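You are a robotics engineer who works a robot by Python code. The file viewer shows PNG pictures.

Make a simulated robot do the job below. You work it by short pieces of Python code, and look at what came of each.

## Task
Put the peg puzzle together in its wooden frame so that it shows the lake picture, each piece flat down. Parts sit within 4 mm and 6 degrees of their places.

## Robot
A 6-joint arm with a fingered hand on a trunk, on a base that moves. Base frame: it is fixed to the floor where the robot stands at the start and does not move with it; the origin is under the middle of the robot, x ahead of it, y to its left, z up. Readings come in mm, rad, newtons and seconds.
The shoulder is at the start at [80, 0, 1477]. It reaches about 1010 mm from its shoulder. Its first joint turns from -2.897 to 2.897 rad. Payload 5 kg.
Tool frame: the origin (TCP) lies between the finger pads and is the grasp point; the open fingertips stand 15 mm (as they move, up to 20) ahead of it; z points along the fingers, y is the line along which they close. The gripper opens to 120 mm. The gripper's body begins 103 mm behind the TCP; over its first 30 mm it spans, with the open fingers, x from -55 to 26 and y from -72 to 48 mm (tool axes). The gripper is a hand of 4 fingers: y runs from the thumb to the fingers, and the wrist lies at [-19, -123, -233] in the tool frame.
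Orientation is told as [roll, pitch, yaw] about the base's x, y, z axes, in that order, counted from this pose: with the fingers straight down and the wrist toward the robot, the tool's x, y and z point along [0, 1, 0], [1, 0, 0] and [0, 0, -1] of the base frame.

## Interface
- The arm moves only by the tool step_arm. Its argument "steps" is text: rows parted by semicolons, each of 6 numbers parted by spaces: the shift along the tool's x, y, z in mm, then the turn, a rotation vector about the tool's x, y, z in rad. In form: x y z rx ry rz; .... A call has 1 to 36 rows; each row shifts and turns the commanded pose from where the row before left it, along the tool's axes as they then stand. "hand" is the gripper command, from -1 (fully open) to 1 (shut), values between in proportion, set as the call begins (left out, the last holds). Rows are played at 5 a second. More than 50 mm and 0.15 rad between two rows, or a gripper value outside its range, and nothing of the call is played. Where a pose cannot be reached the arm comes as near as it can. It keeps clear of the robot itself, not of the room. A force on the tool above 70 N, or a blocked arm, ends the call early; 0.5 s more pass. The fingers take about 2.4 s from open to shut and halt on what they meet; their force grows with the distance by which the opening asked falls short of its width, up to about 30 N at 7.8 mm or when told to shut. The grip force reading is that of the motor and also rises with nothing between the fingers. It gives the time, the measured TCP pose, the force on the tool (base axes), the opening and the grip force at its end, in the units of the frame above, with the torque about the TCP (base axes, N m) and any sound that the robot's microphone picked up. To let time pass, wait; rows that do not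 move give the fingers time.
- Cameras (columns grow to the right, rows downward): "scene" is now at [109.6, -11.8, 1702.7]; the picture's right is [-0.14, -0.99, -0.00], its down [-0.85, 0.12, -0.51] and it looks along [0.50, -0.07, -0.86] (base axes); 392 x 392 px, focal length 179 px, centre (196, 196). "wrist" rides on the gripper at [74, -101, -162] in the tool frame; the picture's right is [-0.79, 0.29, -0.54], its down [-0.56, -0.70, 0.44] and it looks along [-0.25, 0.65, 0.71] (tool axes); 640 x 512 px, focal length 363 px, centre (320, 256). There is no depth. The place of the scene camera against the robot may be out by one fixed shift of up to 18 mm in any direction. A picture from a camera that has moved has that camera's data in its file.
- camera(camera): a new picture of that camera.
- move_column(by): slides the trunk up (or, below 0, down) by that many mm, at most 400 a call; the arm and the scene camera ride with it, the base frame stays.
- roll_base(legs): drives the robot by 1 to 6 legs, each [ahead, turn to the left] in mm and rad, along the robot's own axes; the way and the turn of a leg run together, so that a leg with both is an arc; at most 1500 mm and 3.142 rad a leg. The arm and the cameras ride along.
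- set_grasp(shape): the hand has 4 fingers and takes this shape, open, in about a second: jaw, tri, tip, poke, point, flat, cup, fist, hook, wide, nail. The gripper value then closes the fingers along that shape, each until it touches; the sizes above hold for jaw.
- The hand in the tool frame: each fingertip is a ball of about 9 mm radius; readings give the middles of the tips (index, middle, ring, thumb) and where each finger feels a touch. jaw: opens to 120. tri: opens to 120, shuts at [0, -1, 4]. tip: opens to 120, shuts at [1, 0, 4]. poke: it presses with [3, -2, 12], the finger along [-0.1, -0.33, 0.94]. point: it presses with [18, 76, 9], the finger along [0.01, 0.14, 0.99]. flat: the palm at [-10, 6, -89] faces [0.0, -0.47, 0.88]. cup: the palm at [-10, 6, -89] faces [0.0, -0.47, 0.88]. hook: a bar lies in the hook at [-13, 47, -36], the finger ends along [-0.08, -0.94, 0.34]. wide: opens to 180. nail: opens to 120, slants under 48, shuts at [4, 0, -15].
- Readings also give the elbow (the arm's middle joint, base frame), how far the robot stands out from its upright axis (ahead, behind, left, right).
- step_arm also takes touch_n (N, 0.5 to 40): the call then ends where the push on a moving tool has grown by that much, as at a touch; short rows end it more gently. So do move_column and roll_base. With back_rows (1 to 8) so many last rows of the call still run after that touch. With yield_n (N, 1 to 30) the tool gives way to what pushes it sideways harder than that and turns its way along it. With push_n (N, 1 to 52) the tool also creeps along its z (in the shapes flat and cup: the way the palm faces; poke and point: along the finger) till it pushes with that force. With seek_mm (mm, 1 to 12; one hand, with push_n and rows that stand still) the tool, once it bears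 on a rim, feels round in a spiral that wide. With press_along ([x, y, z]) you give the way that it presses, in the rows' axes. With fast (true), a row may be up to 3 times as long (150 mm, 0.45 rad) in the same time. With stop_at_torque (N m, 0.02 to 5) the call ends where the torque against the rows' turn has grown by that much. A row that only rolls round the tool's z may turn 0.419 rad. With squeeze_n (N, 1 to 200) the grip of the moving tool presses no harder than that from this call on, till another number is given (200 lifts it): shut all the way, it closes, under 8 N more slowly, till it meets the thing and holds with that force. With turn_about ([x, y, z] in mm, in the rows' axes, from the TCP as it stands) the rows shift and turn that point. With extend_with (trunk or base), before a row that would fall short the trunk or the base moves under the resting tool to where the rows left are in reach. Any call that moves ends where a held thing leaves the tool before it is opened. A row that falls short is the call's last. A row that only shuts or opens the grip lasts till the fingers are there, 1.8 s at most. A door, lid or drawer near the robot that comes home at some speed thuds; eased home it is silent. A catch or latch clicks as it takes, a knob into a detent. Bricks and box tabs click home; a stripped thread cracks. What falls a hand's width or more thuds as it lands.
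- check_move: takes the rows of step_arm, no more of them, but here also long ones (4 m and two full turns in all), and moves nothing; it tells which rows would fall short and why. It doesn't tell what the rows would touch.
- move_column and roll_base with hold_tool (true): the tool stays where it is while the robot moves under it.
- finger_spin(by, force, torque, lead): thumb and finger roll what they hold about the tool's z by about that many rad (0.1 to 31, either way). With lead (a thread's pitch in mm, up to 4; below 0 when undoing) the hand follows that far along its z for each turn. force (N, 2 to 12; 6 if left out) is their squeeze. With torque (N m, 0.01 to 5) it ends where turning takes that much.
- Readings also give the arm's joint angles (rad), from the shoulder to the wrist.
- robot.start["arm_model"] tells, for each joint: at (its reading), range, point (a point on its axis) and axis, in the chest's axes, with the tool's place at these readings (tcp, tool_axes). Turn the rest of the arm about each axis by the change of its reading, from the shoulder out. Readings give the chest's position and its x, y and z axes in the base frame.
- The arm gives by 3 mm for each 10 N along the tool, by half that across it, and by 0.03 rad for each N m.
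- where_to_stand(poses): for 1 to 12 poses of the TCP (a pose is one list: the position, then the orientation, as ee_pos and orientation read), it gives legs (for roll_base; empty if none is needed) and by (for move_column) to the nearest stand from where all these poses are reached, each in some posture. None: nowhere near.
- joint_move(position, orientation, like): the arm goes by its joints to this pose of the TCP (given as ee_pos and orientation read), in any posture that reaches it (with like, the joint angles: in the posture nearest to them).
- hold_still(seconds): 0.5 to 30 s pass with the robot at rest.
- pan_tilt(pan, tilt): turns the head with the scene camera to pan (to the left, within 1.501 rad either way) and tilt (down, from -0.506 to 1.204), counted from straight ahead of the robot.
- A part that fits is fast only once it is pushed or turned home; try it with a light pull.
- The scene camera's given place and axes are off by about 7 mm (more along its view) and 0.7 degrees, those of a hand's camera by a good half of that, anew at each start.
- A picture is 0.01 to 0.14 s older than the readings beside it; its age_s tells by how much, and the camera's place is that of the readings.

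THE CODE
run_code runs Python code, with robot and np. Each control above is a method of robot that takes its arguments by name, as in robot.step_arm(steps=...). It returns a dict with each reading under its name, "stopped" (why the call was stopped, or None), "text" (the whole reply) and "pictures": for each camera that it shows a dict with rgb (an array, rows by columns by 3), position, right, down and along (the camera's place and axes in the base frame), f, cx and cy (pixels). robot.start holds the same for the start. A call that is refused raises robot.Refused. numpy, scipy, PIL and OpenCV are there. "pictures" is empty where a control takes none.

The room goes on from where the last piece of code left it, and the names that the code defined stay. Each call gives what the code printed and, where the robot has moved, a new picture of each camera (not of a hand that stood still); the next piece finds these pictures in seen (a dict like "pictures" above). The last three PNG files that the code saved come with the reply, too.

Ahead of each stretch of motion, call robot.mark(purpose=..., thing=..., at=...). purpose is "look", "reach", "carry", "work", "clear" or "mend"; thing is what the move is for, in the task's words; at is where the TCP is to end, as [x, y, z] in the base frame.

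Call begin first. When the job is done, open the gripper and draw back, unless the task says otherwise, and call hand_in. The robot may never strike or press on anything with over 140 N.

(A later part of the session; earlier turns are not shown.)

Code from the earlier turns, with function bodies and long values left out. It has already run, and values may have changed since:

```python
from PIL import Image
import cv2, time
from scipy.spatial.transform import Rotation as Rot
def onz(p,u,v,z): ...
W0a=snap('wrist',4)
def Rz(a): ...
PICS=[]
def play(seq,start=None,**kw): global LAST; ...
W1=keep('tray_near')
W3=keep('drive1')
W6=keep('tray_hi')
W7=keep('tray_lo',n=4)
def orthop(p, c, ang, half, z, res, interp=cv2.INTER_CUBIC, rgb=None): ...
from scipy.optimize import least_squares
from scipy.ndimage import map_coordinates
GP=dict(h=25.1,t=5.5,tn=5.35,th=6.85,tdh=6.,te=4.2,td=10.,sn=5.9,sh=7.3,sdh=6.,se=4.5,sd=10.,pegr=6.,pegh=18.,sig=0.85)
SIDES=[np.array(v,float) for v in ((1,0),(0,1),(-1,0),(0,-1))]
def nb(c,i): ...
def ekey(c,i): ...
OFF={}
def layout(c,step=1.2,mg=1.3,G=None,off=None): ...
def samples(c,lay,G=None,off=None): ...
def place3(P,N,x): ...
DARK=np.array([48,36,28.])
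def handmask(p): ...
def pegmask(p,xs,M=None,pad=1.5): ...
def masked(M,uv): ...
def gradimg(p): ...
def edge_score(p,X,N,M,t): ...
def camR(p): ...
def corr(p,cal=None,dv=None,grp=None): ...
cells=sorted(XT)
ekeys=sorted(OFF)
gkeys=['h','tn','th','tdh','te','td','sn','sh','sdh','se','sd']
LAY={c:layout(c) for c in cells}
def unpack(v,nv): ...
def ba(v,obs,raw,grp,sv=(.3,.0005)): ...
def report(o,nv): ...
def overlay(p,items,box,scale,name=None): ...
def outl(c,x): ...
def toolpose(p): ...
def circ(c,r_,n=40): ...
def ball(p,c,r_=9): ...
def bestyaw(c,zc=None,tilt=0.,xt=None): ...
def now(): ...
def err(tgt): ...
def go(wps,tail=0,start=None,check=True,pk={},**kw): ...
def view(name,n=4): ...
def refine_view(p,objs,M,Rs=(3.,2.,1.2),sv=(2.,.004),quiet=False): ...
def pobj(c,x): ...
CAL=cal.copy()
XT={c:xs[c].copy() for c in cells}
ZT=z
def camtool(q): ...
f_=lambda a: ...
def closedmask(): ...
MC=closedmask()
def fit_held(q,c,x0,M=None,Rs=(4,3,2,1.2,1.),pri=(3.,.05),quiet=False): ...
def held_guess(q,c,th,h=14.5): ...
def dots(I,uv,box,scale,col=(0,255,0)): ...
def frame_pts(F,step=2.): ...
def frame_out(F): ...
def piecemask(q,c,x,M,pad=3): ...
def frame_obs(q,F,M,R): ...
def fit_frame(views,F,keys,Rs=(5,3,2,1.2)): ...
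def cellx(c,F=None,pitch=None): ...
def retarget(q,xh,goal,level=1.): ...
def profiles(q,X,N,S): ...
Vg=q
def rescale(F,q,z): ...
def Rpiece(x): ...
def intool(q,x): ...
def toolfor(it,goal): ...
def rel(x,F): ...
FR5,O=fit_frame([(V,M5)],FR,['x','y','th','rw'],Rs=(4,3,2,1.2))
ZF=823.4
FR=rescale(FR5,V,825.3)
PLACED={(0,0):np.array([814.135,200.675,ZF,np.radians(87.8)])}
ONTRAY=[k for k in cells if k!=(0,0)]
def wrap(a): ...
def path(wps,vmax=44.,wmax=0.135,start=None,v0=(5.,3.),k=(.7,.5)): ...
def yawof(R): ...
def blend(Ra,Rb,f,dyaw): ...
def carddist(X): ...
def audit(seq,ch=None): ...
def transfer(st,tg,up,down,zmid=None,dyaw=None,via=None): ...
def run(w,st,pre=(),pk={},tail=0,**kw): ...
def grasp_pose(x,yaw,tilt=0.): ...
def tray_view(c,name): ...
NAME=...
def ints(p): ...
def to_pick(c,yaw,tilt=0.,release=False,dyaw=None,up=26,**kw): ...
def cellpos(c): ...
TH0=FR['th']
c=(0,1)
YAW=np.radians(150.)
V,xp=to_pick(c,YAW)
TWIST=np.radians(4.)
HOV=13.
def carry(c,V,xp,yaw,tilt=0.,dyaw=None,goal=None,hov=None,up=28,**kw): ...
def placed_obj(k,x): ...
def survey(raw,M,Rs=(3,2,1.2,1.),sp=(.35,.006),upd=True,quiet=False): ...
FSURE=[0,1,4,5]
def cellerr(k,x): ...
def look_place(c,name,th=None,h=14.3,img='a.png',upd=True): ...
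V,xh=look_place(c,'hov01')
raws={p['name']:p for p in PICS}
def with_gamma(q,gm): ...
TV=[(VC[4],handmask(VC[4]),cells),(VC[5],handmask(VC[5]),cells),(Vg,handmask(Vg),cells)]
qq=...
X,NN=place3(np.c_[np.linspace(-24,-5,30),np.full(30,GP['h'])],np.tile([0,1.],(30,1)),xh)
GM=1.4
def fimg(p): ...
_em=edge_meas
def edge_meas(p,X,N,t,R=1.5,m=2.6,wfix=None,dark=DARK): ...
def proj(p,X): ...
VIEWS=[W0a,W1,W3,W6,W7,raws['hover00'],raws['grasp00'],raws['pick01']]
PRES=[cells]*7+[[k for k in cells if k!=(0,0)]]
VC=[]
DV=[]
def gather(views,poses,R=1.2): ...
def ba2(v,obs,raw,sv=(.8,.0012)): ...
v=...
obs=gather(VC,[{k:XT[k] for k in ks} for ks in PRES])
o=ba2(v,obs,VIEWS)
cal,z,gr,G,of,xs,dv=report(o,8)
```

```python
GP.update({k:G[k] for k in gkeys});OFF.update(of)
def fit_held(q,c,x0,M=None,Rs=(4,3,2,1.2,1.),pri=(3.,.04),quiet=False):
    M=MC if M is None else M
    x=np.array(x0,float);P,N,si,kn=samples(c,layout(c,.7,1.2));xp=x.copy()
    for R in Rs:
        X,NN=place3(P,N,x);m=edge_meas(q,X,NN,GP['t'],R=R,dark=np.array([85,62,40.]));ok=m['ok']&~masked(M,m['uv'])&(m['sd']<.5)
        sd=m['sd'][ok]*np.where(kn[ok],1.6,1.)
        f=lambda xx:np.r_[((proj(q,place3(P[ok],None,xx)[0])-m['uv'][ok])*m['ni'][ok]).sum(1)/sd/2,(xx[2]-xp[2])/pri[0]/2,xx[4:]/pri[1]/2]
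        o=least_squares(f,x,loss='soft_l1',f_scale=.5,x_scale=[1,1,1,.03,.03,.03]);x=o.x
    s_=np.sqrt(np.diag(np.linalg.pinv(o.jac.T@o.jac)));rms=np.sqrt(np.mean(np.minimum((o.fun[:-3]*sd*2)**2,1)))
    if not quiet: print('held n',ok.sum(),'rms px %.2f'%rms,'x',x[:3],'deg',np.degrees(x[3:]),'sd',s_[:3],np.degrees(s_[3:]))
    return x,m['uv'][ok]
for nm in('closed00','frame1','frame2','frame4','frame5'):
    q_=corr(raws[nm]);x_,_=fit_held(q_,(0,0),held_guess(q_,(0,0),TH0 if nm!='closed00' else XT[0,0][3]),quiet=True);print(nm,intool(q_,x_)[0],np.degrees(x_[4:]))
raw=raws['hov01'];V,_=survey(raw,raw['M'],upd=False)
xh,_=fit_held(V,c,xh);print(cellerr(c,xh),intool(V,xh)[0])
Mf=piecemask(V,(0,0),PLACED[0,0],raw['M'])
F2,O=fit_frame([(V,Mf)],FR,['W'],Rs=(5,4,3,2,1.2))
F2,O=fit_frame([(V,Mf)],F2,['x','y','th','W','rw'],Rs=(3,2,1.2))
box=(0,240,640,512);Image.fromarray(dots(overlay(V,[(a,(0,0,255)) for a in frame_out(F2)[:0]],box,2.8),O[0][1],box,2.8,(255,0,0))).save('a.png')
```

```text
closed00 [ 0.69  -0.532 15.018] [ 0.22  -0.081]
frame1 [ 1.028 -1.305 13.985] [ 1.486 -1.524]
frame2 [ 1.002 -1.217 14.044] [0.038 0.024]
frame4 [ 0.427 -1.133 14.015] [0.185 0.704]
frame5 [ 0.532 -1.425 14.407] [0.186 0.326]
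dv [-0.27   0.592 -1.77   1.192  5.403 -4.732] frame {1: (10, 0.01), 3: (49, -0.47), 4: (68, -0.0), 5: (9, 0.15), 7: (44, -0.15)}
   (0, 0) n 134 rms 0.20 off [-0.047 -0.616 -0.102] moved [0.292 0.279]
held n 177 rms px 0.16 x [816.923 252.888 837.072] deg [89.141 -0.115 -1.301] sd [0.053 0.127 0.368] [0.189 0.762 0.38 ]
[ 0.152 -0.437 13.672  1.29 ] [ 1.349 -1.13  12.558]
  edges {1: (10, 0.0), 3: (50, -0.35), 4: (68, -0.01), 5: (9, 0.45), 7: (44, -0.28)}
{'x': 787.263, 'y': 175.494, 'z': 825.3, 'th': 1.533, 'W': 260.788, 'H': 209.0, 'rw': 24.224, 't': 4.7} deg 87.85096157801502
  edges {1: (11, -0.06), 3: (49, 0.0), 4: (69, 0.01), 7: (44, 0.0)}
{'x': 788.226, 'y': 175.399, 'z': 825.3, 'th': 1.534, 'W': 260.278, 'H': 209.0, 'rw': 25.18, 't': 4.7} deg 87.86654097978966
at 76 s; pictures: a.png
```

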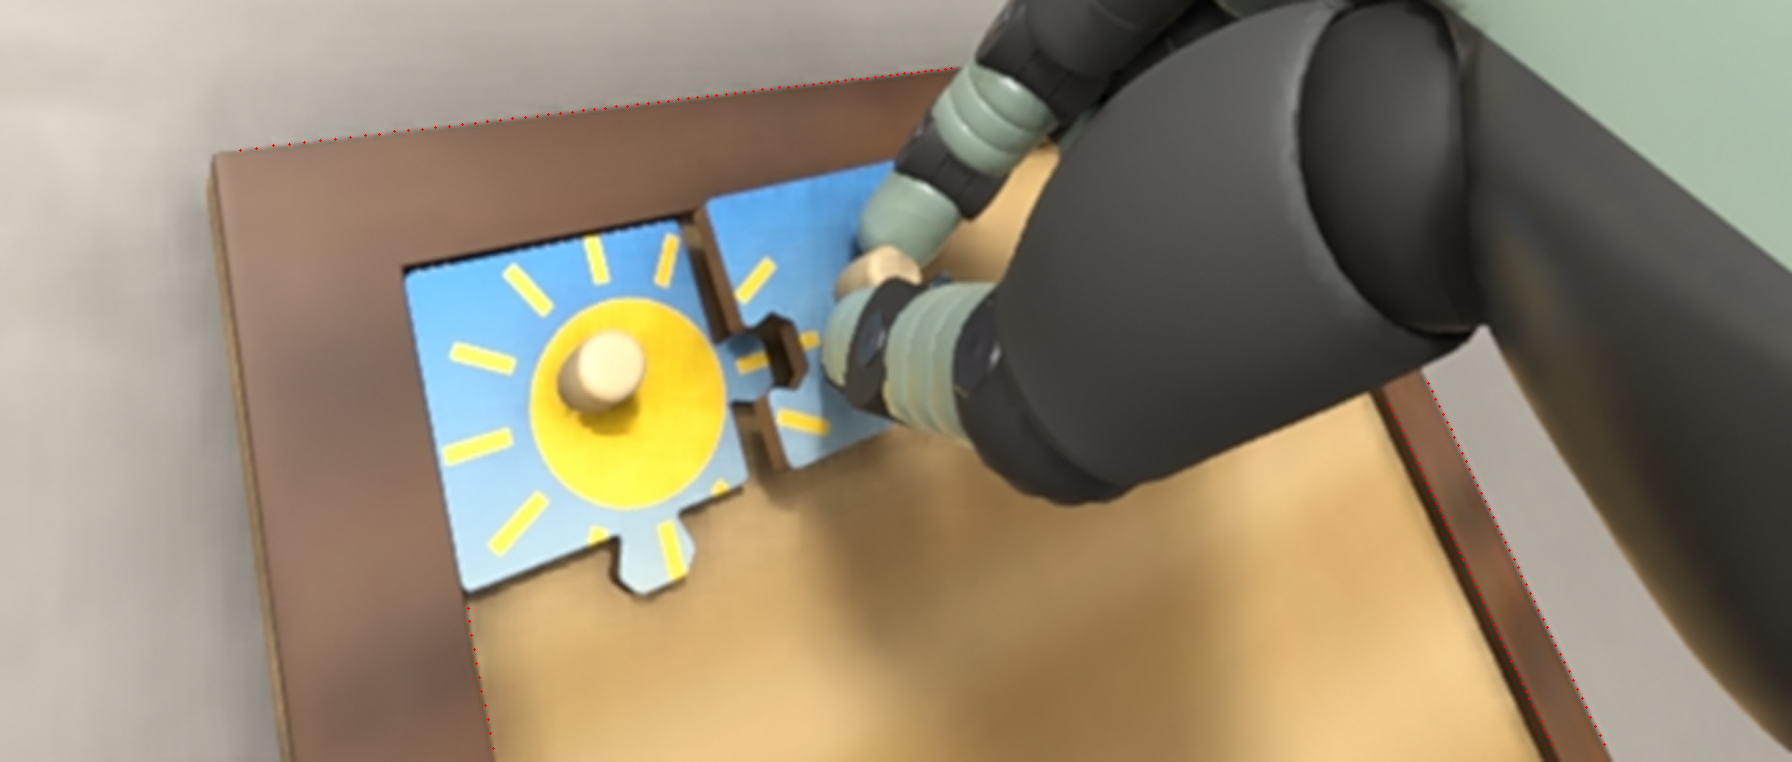

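```python
def survey(raw,M,Rs=(3,2,1.2,1.),sp=(.3,.005),upd=True,quiet=False):
    """camera pose and placed pieces from one picture"""
    q=corr(raw);ks=[]
    for k,x in PLACED.items():
        P,N,wf=placed_obj(k,x);X,_=place3(P,N,x)
        if ((X-q['position'])@q['along']).min()>50 and (~masked(M,proj(q,X))).sum()>15: ks.append(k)
    n0=6+3*len(ks);v=np.zeros(n0+8);PO={k:placed_obj(k,PLACED[k]) for k in ks}
    def xs_(v): return {k:PLACED[k]+[v[6+3*i],v[7+3*i],0,v[8+3*i]] for i,k in enumerate(ks)}
    XF,NF,KF=frame_pts(FR)
    for R in Rs:
        q=corr(raw,dv=v[:6]);xs=xs_(v);O={}
        for k in ks:
            P,N,wf=PO[k];X,NN=place3(P,N,xs[k]);m=edge_meas(q,X,NN,GP['t'],R=R,wfix=wf,dark=np.array([45,33,22.]));ok=m['ok']&~masked(M,m['uv'])&(m['sd']<.5)
            O[k]=(P[ok],m['uv'][ok],m['ni'][ok],m['sd'][ok]*np.where((np.abs(np.abs(P[ok]).max(1)-GP['h'])>.01),1.6,1)*np.where(m['top'][ok].min(1)>250,1.5,1))
        Mf=M.copy()
        for k,x in PLACED.items():
            if ((outl(k,x)-q['position'])@q['along']).min()>30: Mf=piecemask(q,k,x,Mf,pad=3)
        try: fo=frame_obs(q,FR,Mf,max(R,2.))
        except cv2.error: fo=(np.zeros(0,int),np.zeros((0,2)),np.zeros((0,2)),np.zeros(0),np.zeros(0,int))
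        def f(v):
            q=corr(raw,dv=v[:6]);xs=xs_(v)
            r=[((proj(q,place3(O[k][0],None,xs[k])[0])-O[k][1])*O[k][2]).sum(1)/O[k][3]/2 for k in ks]
            r.append(((proj(q,XF[fo[0]]+NF[fo[0]]*v[n0:][fo[4]][:,None])-fo[1])*fo[2]).sum(1)/fo[3]/2.5)
            return np.concatenate(r+[v[:6]/([1.]*3+[.0015]*3),v[6:n0]/np.tile([sp[0],sp[0],sp[1]],len(ks)),v[n0:]/FSD])
        o=least_squares(f,v,loss='soft_l1',f_scale=.7,x_scale=[1]*3+[.003]*3+[1,1,.03]*len(ks)+[1]*8);v=o.x
    q=corr(raw,dv=v[:6]);xs=xs_(v);j=0;info={}
    for k in ks:
        n=len(O[k][0]);info[k]=(n,float(np.sqrt(np.mean(np.minimum((o.fun[j:j+n]*O[k][3]*2)**2,1)))) if n else 0);j+=n
    if not quiet:
        print('dv',v[:6]*[1,1,1,1e3,1e3,1e3],'frame',{int(k):(int((fo[4]==k).sum()),round(float(v[n0+k]),2)) for k in np.unique(fo[4])})
        for k in ks: print('  ',k,'n %d rms %.2f'%info[k],'off',cellerr(k,xs[k])[[0,1,3]],'moved',(xs[k]-PLACED[k])[:2])
    if upd: PLACED.update(xs)
    return q,np.concatenate([O[k][1] for k in ks]+[fo[1]])
FSD=np.array([.7,.5,2,1,1,1,2,1.])
PLACED={(0,0):np.array([814.135,200.675,ZF,np.radians(87.8)])}
V,_=survey(raw,raw['M']);xh,_=fit_held(V,c,xh);print(cellerr(c,xh),intool(V,xh)[0])
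def fromerr(c,e):
    """world pose of cell c shifted by e=(du,dv,dz,deg)"""
    x=cellx(c);x[:2]+=(Rz(FR['th'])@[e[0],e[1],0])[:2];x[2]=ZF+e[2];x[3]+=np.radians(e[3]);return x
def aim(c,gap=.1):
    """mean of where each placed neighbour wants the piece"""
    E=[]
    for i in range(4):
        k=nb(c,i)
        if k in PLACED:
            e=cellerr(k,PLACED[k]);d=-SIDES[i];o=OFF[ekey(c,i)];m=d*(26+5*(1 if sum(k)%2==0 else -1))+np.abs(d[::-1])*o
            E.append(np.r_[e[:2]+np.radians(e[3])*np.array([-m[1],m[0]])+d*gap,0,e[3]*.3])
    print('neighbours want',np.array(E)[:,[0,1,3]].round(2).tolist());return np.mean(E,0)
e=aim(c)+[0,-.2,9,0];g=fromerr(c,e);print(e)
st=camtool(V);t1=retarget(V,xh,g)
play(path([t1],start=st,v0=(2.,1.2)),start=st)
V,xh=look_place(c,'low01');print('aim',aim(c))
```

```text
dv [ 0.327 -0.258 -1.298  1.041  1.298 -3.303] frame {1: (11, 0.07), 3: (11, 2.13), 4: (55, 1.01), 5: (14, -0.18), 7: (44, -1.71)}
   (0, 0) n 133 rms 0.20 off [-0.029  0.345 -0.043] moved [0.05  0.098]
held n 177 rms px 0.16 x [815.95  253.013 836.954] deg [89.183 -0.336 -1.23 ] sd [0.054 0.126 0.368] [0.188 0.761 0.379]
[ 0.239  0.54  13.554  1.332] [ 1.349 -1.13  12.553]
neighbours want [[0.07, 0.32, -0.01]]
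[ 0.066  0.122  9.    -0.013]
t 77.4 pos [816.6, 254.2, 844.3] ori [0.011, -0.011, 2.326] F [-0.4, 0.2, -0.4] open 6.1 grip 10.0 stopped None q [0.759, 0.457, 0.0, 1.597, -0.014, -1.388, 0.024] chestz 1304.0
dv [-0.306  0.301 -0.061 -0.305  0.133 -1.167] frame {1: (10, -0.02), 3: (50, 0.79), 4: (21, 1.32), 5: (5, -0.01), 7: (45, 0.04)}
   (0, 0) n 78 rms 0.25 off [ 0.051  0.303 -0.09 ] moved [0.045 0.079]
held n 177 rms px 0.16 x [816.379 252.6   832.828] deg [87.955 -0.249  0.313] sd [0.061 0.127 0.367] [0.199 0.775 0.393]
HELD off [-0.157  0.096  9.428  0.104] in tool [ 1.378 -1.155 12.604]
neighbours want [[0.14, 0.25, -0.03]]
aim [ 0.142  0.254  0.    -0.027]
at 77 s; pictures: scene, wrist, a.png
```

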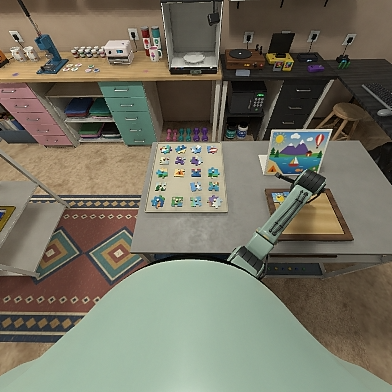

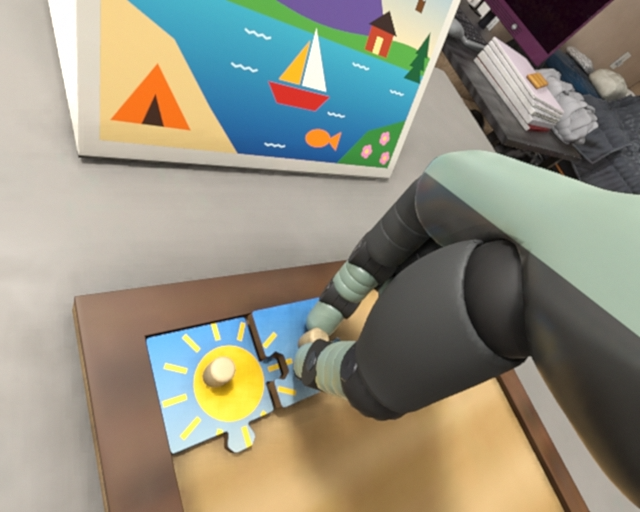

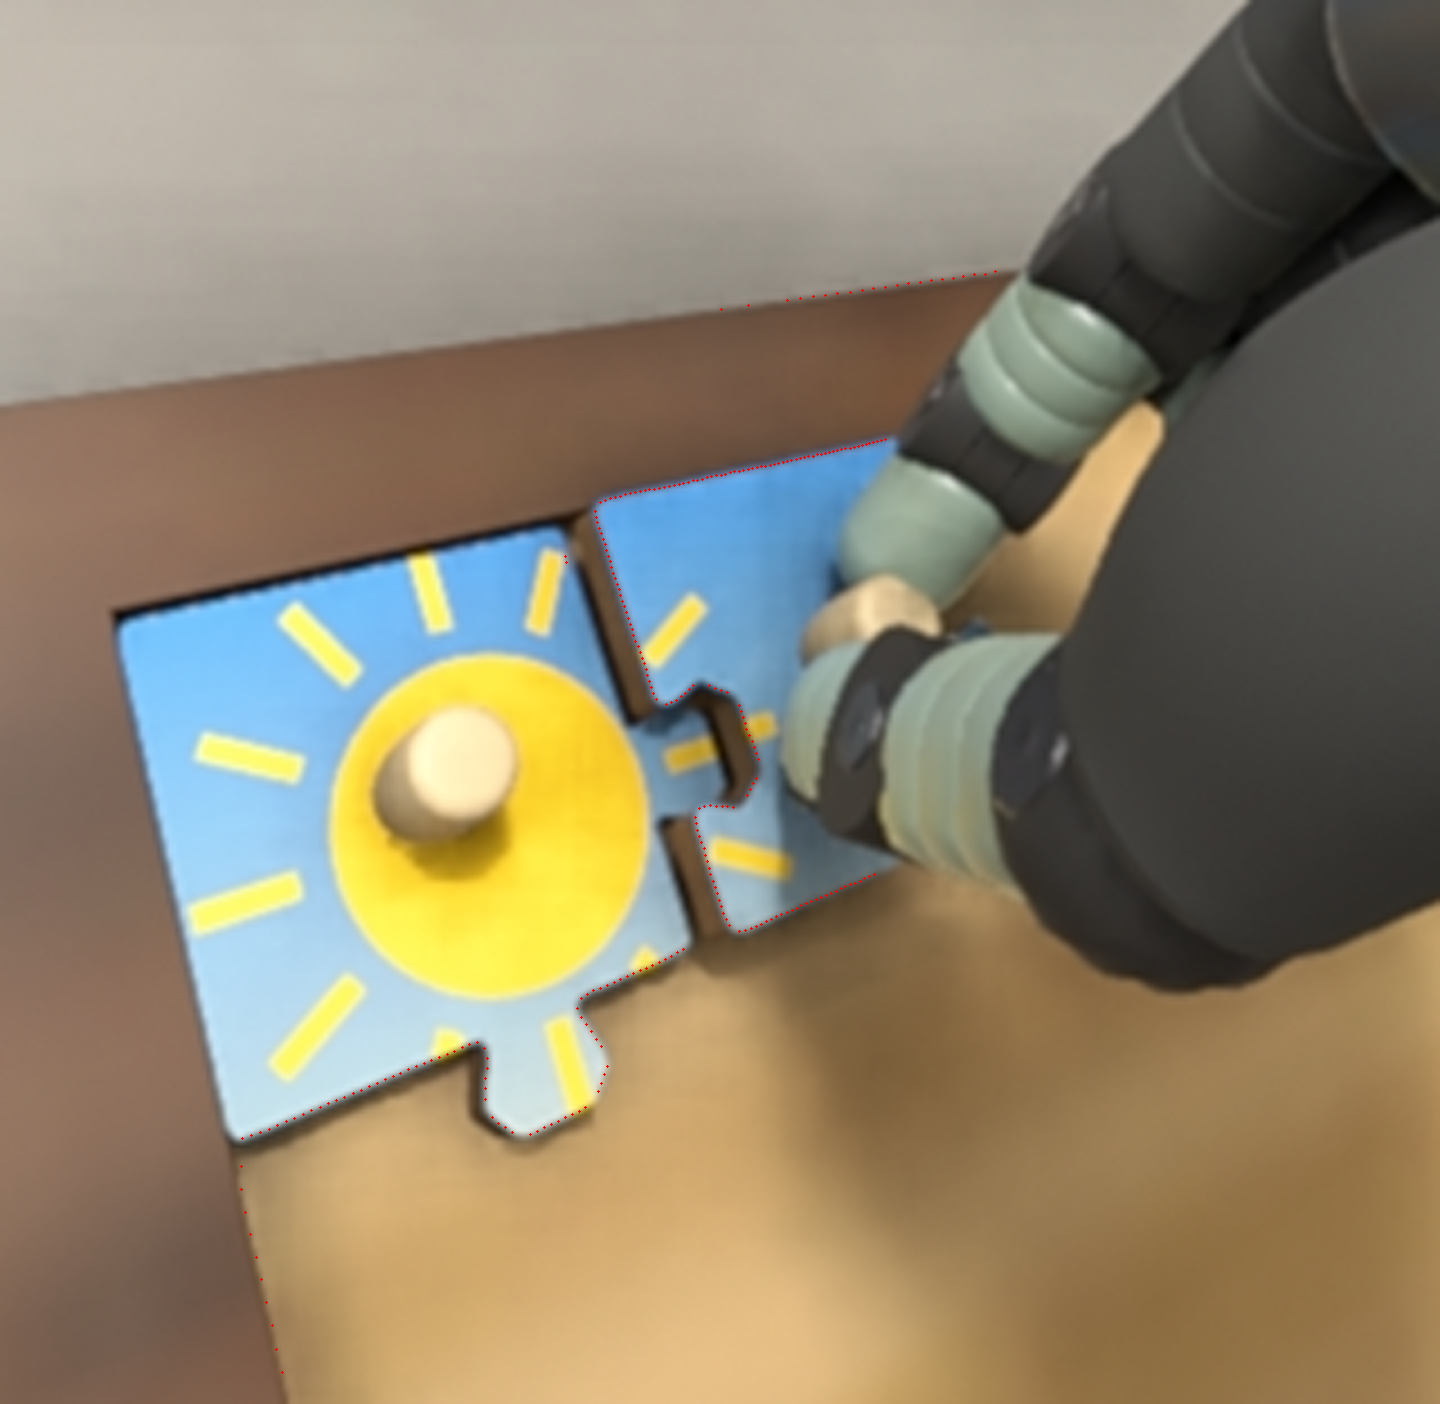

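```python
def lower(c,V,xh,e,hs=None,touch=3.,level=1.):
    h0=xh[2]-ZF
    hs=hs or [h for h in(10.5,8.3,6.8,5.3,3.8,2.4,1.2,.2,-.7,-1.5) if h<h0-.5]
    seq=[]
    for h in hs:
        ee=np.array(e,float);ee[2]=h;seq.append(retarget(V,xh,fromerr(c,ee),level))
    play(seq,start=camtool(V),touch_n=touch);print(hs)
e=aim(c)+[0,-.15,0,0]
lower(c,V,xh,e,level=0)
V,xh=look_place(c,'down01')
```

```text
neighbours want [[0.14, 0.25, -0.03]]
t 79.9 pos [818.1, 255.5, 837.3] ori [0.009, -0.015, 2.318] F [0.0, 0.5, 1.0] open 6.0 grip 9.9 stopped stopped in row 9: the force on the tool changed by as much as was asked; the commanded pose now lies on the row's line, as far along as the tool got q [0.759, 0.45, 0.0, 1.583, -0.019, -1.363, 0.03] chestz 1303.9
[8.3, 6.8, 5.3, 3.8, 2.4, 1.2, 0.2, -0.7, -1.5]
dv [ 0.118 -0.521  0.571  0.446  0.94  -0.56 ] frame {1: (10, -0.13), 3: (51, 1.04), 4: (12, 1.36), 5: (9, 0.14), 7: (40, -0.3)}
   (0, 0) n 72 rms 0.19 off [ 0.158  0.192 -0.348] moved [0.115 0.102]
held n 151 rms px 0.16 x [816.682 253.761 824.821] deg [86.89  -0.128 -0.52 ] sd [0.096 0.152 0.651] [0.348 1.224 0.766]
HELD off [ 1.014 -0.163  1.421 -0.961] in tool [ 1.724 -1.039 12.214]
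at 80 s; pictures: scene, wrist, a.png
```

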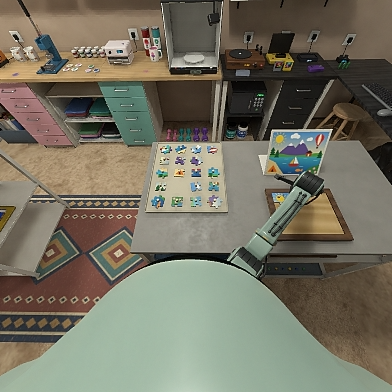

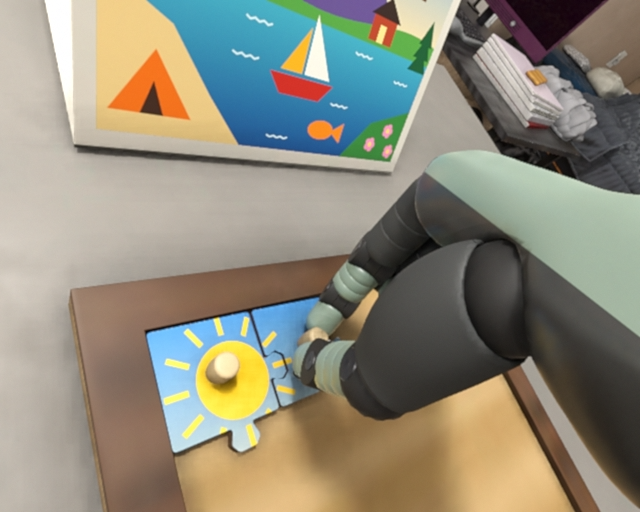

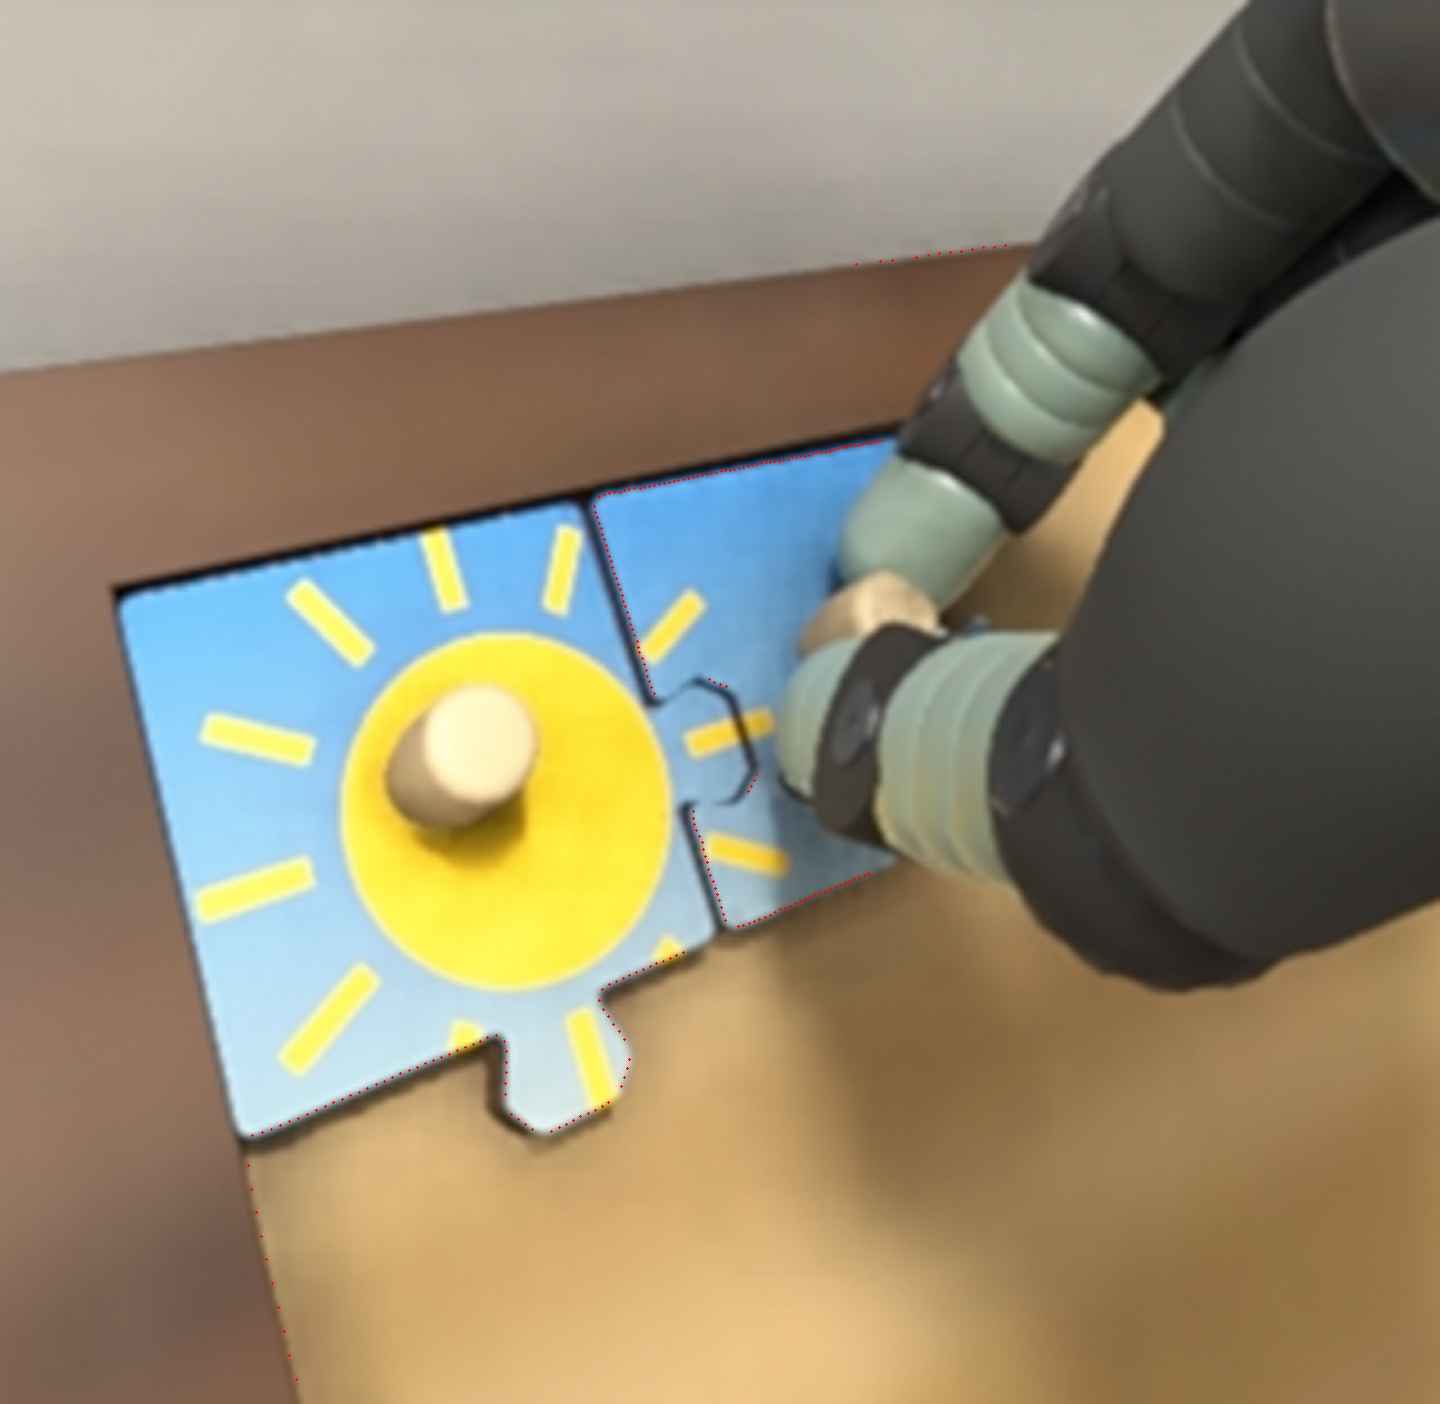

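```python
raws={p['name']:p for p in PICS}
def gapwidth(q,X,N,lo=-2.2,hi=3.5):
    """dark band beyond an outline edge: start, end (mm along the normal)"""
    S=np.arange(lo,hi,.05);pr=profiles(q,X,N,S).mean(0).mean(1);j=pr.argmin();a=pr[:8].mean();b=pr[-8:].mean();d=255*(22/255)**GM
    return S[j]-np.clip((a-pr[:j])/(a-d),-.2,1).sum()*.05,S[j]+np.clip((b-pr[j:])/(b-d),-.2,1).sum()*.05
def edge_line(x,i,a,b,n=25):
    nn=SIDES[i];t=np.abs(nn[::-1]);return place3(nn*GP['h']+np.outer(np.linspace(a,b,n),t),np.tile(nn,(n,1)),x)
for nm in('rel00','hov01','low01','down01'):
    r_=raws[nm];q_=r_.get('q') or corr(r_);x_=r_['placed'][0,0] if 'placed' in r_ else np.array([814.496,201.131,822.117,1.531])
    for i,a,b in((1,-23,-14),(1,8,20),(2,-22,-5),(2,5,22),(0,5,22),(0,-23,-14)):
        X,N=edge_line(x_,i,a,b);tn=(((q_['position']-X)*N).sum(1)/(q_['position'][2]-X[:,2])).mean();g0,g1=gapwidth(q_,X,N,hi=4)
        print(nm,i,a,'tan %.2f start %.2f width %.2f'%(tn,g0,g1-g0),end=' | ')
    print()
Image.fromarray(orthop(V,cellx((0,.5)),FR['th'],62,ZF,11)).save('a.png')
```

```text
rel00 1 -23 tan -0.87 start 0.63 width 0.74 | rel00 1 8 tan -0.87 start 0.71 width 1.51 | rel00 2 -22 tan -0.02 start 0.31 width 0.44 | rel00 2 5 tan -0.02 start 0.47 width 0.48 | rel00 0 5 tan -0.28 start -0.13 width 0.98 | rel00 0 -23 tan -0.28 start 3.42 width 0.53 | 
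hov01 1 -23 tan -0.24 start -0.08 width 1.36 | hov01 1 8 tan -0.24 start -0.01 width 1.32 | hov01 2 -22 tan 0.22 start -0.07 width 0.42 | hov01 2 5 tan 0.22 start 0.00 width 0.45 | hov01 0 5 tan -0.50 start 0.33 width 2.77 | hov01 0 -23 tan -0.50 start 0.93 width 3.02 | 
low01 1 -23 tan -0.26 start 0.33 width 1.39 | low01 1 8 tan -0.26 start 0.38 width 1.38 | low01 2 -22 tan 0.24 start 0.23 width 0.42 | low01 2 5 tan 0.24 start 0.30 width 0.44 | low01 0 5 tan -0.52 start 0.14 width 1.65 | low01 0 -23 tan -0.52 start 0.27 width 1.46 | 
down01 1 -23 tan -0.27 start 0.40 width 1.43 | down01 1 8 tan -0.27 start 0.46 width 1.54 | down01 2 -22 tan 0.25 start 0.30 width 0.41 | down01 2 5 tan 0.25 start 0.34 width 0.43 | down01 0 5 tan -0.54 start 0.17 width 1.44 | down01 0 -23 tan -0.54 start 0.27 width 1.01 |
at 80 s; pictures: a.png
```

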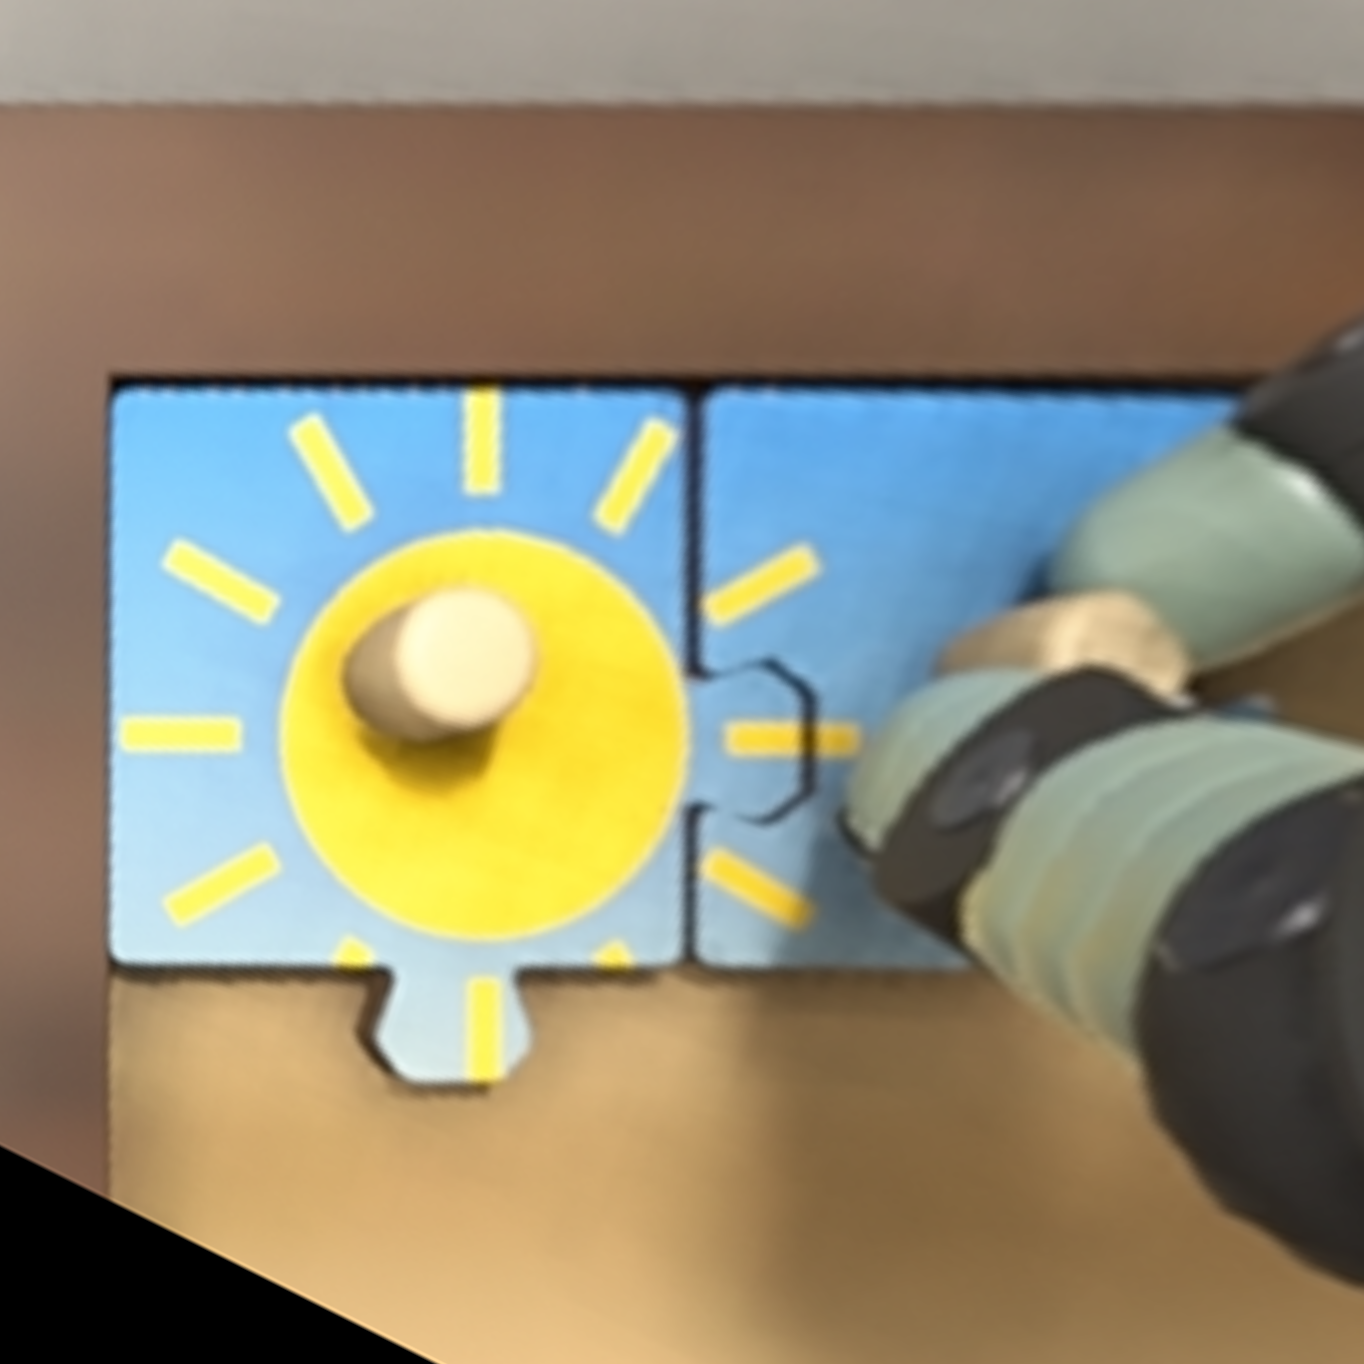

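```python
def pdist(poly2,P):
    """distance of points outside a polygon (negative inside)"""
    C=(poly2*100).astype(np.float32).reshape(-1,1,2)
    return np.array([-cv2.pointPolygonTest(C,(float(a*100),float(b*100)),True)/100 for a,b in P])
def placed_obj(k,x,others=None):
    others=PLACED if others is None else others
    P,N,si,kn=samples(k,layout(k,.8,1.2));X,_=place3(P,N,x);wf=np.full(len(P),np.nan)
    for i in range(4):
        s_=si==i;n=nb(k,i)
        if n is None: wf[s_]=np.clip(-pdist(frame_out(FR)[0][:,:2],X[s_,:2]),.35,2.5)
        elif n in others: wf[s_]=np.clip(pdist(outl(n,others[n])[:,:2],X[s_,:2]),.3,2.5)
    keep_=~(kn&~np.isnan(wf))
    return P[keep_],N[keep_],wf[keep_]
x00=np.array([814.135,200.675,ZF,np.radians(87.8)])
FR=rescale(FR5,corr(raws['frame5']),ZF-.2);FR['t']=4.7;FR['W']=262.;print(FR,rel(x00,FR))
PLACED={(0,0):x00.copy()};FSD=np.full(8,3.)
res_=[]
for nm in('hov01','low01','down01'):
    r_=raws[nm];q_,_=survey(r_,r_['M'],upd=False,sp=(.01,.0001))
    Mf=piecemask(q_,(0,0),x00,r_['M']);X,N,K=frame_pts(FR)
    i,uv,ni,sd,Kk=frame_obs(q_,FR,Mf,4.);Y=np.array([onz(q_,*u,FR['z']) for u in uv]);L=(Y-[FR['x'],FR['y'],0])@Rz(FR['th'])
    print('   ',nm,{int(k):(int((Kk==k).sum()),round(float(np.median(L[Kk==k,(k+1)%2])),2)) for k in np.unique(Kk)})
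for nm in('frame5','rel00'):
    r_=raws[nm];M_=MC|(handmask(r_) if nm=='rel00' else 0);q_,_=survey(r_,M_,upd=False,sp=(.01,.0001))
    i,uv,ni,sd,Kk=frame_obs(q_,FR,piecemask(q_,(0,0),x00,M_),4.);Y=np.array([onz(q_,*u,FR['z']) for u in uv]);L=(Y-[FR['x'],FR['y'],0])@Rz(FR['th'])
    print('   ',nm,{int(k):(int((Kk==k).sum()),round(float(np.median(L[Kk==k,(k+1)%2])),2)) for k in np.unique(Kk)})
```

```text
{'x': np.float64(785.4112937285265), 'y': np.float64(175.51833466674026), 'z': 823.1999999999999, 'th': np.float64(1.5332885305793953), 'W': 262.0, 'H': 209.0, 'rw': np.float64(24.524530363262866), 't': 4.7} [ 26.216 -27.76    0.2    -0.051]
dv [ 0.173 -0.105 -1.389  1.784  1.704 -2.792] frame {1: (11, 0.48), 3: (49, 0.01), 4: (69, -0.32), 5: (12, -0.56), 7: (44, 0.64)}
   (0, 0) n 255 rms 0.16 off [-0.084 -1.46  -0.05 ] moved [-0.  0.]
    hov01 {1: (11, 0.53), 3: (49, 261.91), 4: (69, 24.24), 5: (15, -23.89), 7: (44, 287.16)}
dv [-0.688  0.698  0.646 -0.053  0.107 -0.99 ] frame {1: (9, 0.45), 3: (50, -0.38), 4: (70, -0.31), 5: (7, -0.63), 7: (45, 1.1)}
   (0, 0) n 200 rms 0.17 off [-0.084 -1.46  -0.051] moved [-0. -0.]
    low01 {1: (10, 0.45), 3: (50, 262.31), 4: (70, 24.24), 5: (7, -23.95), 7: (45, 287.62)}
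dv [ 0.313 -0.079  1.741  0.907 -3.573 -1.105] frame {0: (4, 0.42), 1: (10, 0.45), 3: (51, 1.43), 4: (70, -0.23), 5: (8, -0.37), 7: (39, -1.15)}
   (0, 0) n 192 rms 0.17 off [-0.084 -1.46  -0.053] moved [ 0. -0.]
    down01 {0: (4, -0.4), 1: (10, 0.47), 3: (51, 260.47), 4: (70, 24.33), 5: (4, -24.18), 7: (39, 285.38)}
dv [ 0.134  0.1    0.305 -0.313 -0.718  0.076] frame {0: (33, 0.11), 1: (48, 0.07), 4: (44, -0.1), 5: (68, -0.17)}
   (0, 0) n 182 rms 0.14 off [-0.084 -1.46  -0.051] moved [ 0. -0.]
    frame5 {0: (33, -0.1), 1: (1, 0.11), 4: (44, 24.45), 5: (65, -24.42)}
dv [ 0.433 -0.904 -0.23  -0.065  0.083 -0.945] frame {0: (27, 0.3), 1: (49, 0.04), 4: (38, -0.27), 5: (69, -0.2)}
   (0, 0) n 127 rms 0.12 off [-0.084 -1.46  -0.051] moved [0. 0.]
    rel00 {0: (27, -0.3), 1: (2, 0.04), 4: (38, 24.29), 5: (63, -24.39)}
at 80 s; pictures: none, as the robot has not moved
```

```python
o_=np.array([FR['x'],FR['y'],0])+Rz(FR['th'])@[.25,-.15,0];FR.update(x=o_[0],y=o_[1],W=261.6,H=209.6,rw=24.4);MARG=.8;FSD=np.array([.35,.35,1.,.8,.4,.4,1.,.8])
print(cellerr((0,0),x00))
def nudge(du,dv,dz,deg,n=2,tail=1,**kw):
    st=now();d=Rz(FR['th'])@[du,dv,dz]
    seq=[(st[0]+d*f,Rz(np.radians(deg)*f)@st[1]) for f in np.arange(1,n+1)/n];play(seq+[seq[-1]]*tail,start=st,**kw)
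nudge(-1.1,.6,-.5,.5)
V,xh=look_place(c,'seat01',img=None)
for i,a,b in((1,-23,-14),(1,8,20),(2,-22,-5),(2,5,22),(0,5,22),(0,-23,-14)):
    g0,g1=gapwidth(V,*edge_line(PLACED[0,0],i,a,b),hi=4);print(i,a,'start %.2f width %.2f'%(g0,g1-g0),end=' | ')
Image.fromarray(orthop(V,cellx((0,.5)),FR['th'],62,ZF,11)).save('a.png')
```

```text
[-0.834 -0.81   0.    -0.051]
t 80.6 pos [816.1, 254.5, 834.7] ori [0.01, -0.015, 2.33] F [0.8, 0.2, 1.0] open 6.0 grip 10.4 stopped None q [0.757, 0.45, 0.0, 1.581, -0.014, -1.363, 0.023] chestz 1304.0
dv [ 0.153 -0.089 -0.387  0.515 -1.898 -1.373] frame {1: (10, 0.06), 3: (50, 0.03), 4: (69, -0.31), 5: (6, -0.05), 7: (40, 0.68)}
   (0, 0) n 191 rms 0.12 off [-0.978 -0.653 -0.014] moved [-0.162 -0.138]
held n 128 rms px 0.11 x [816.005 253.295 823.716] deg [86.289 -0.366 -1.127] sd [0.116 0.211 0.802] [0.373 1.259 1.   ]
HELD off [-0.181 -0.706  0.316 -1.562] in tool [ 1.413 -0.66  12.478]
1 -23 start 0.12 width 0.91 | 1 8 start 0.15 width 0.93 | 2 -22 start 0.13 width 0.41 | 2 5 start 0.16 width 0.44 | 0 5 start 0.05 width 0.91 | 0 -23 start -0.04 width 0.04 |
at 81 s; pictures: scene, wrist, a.png
```

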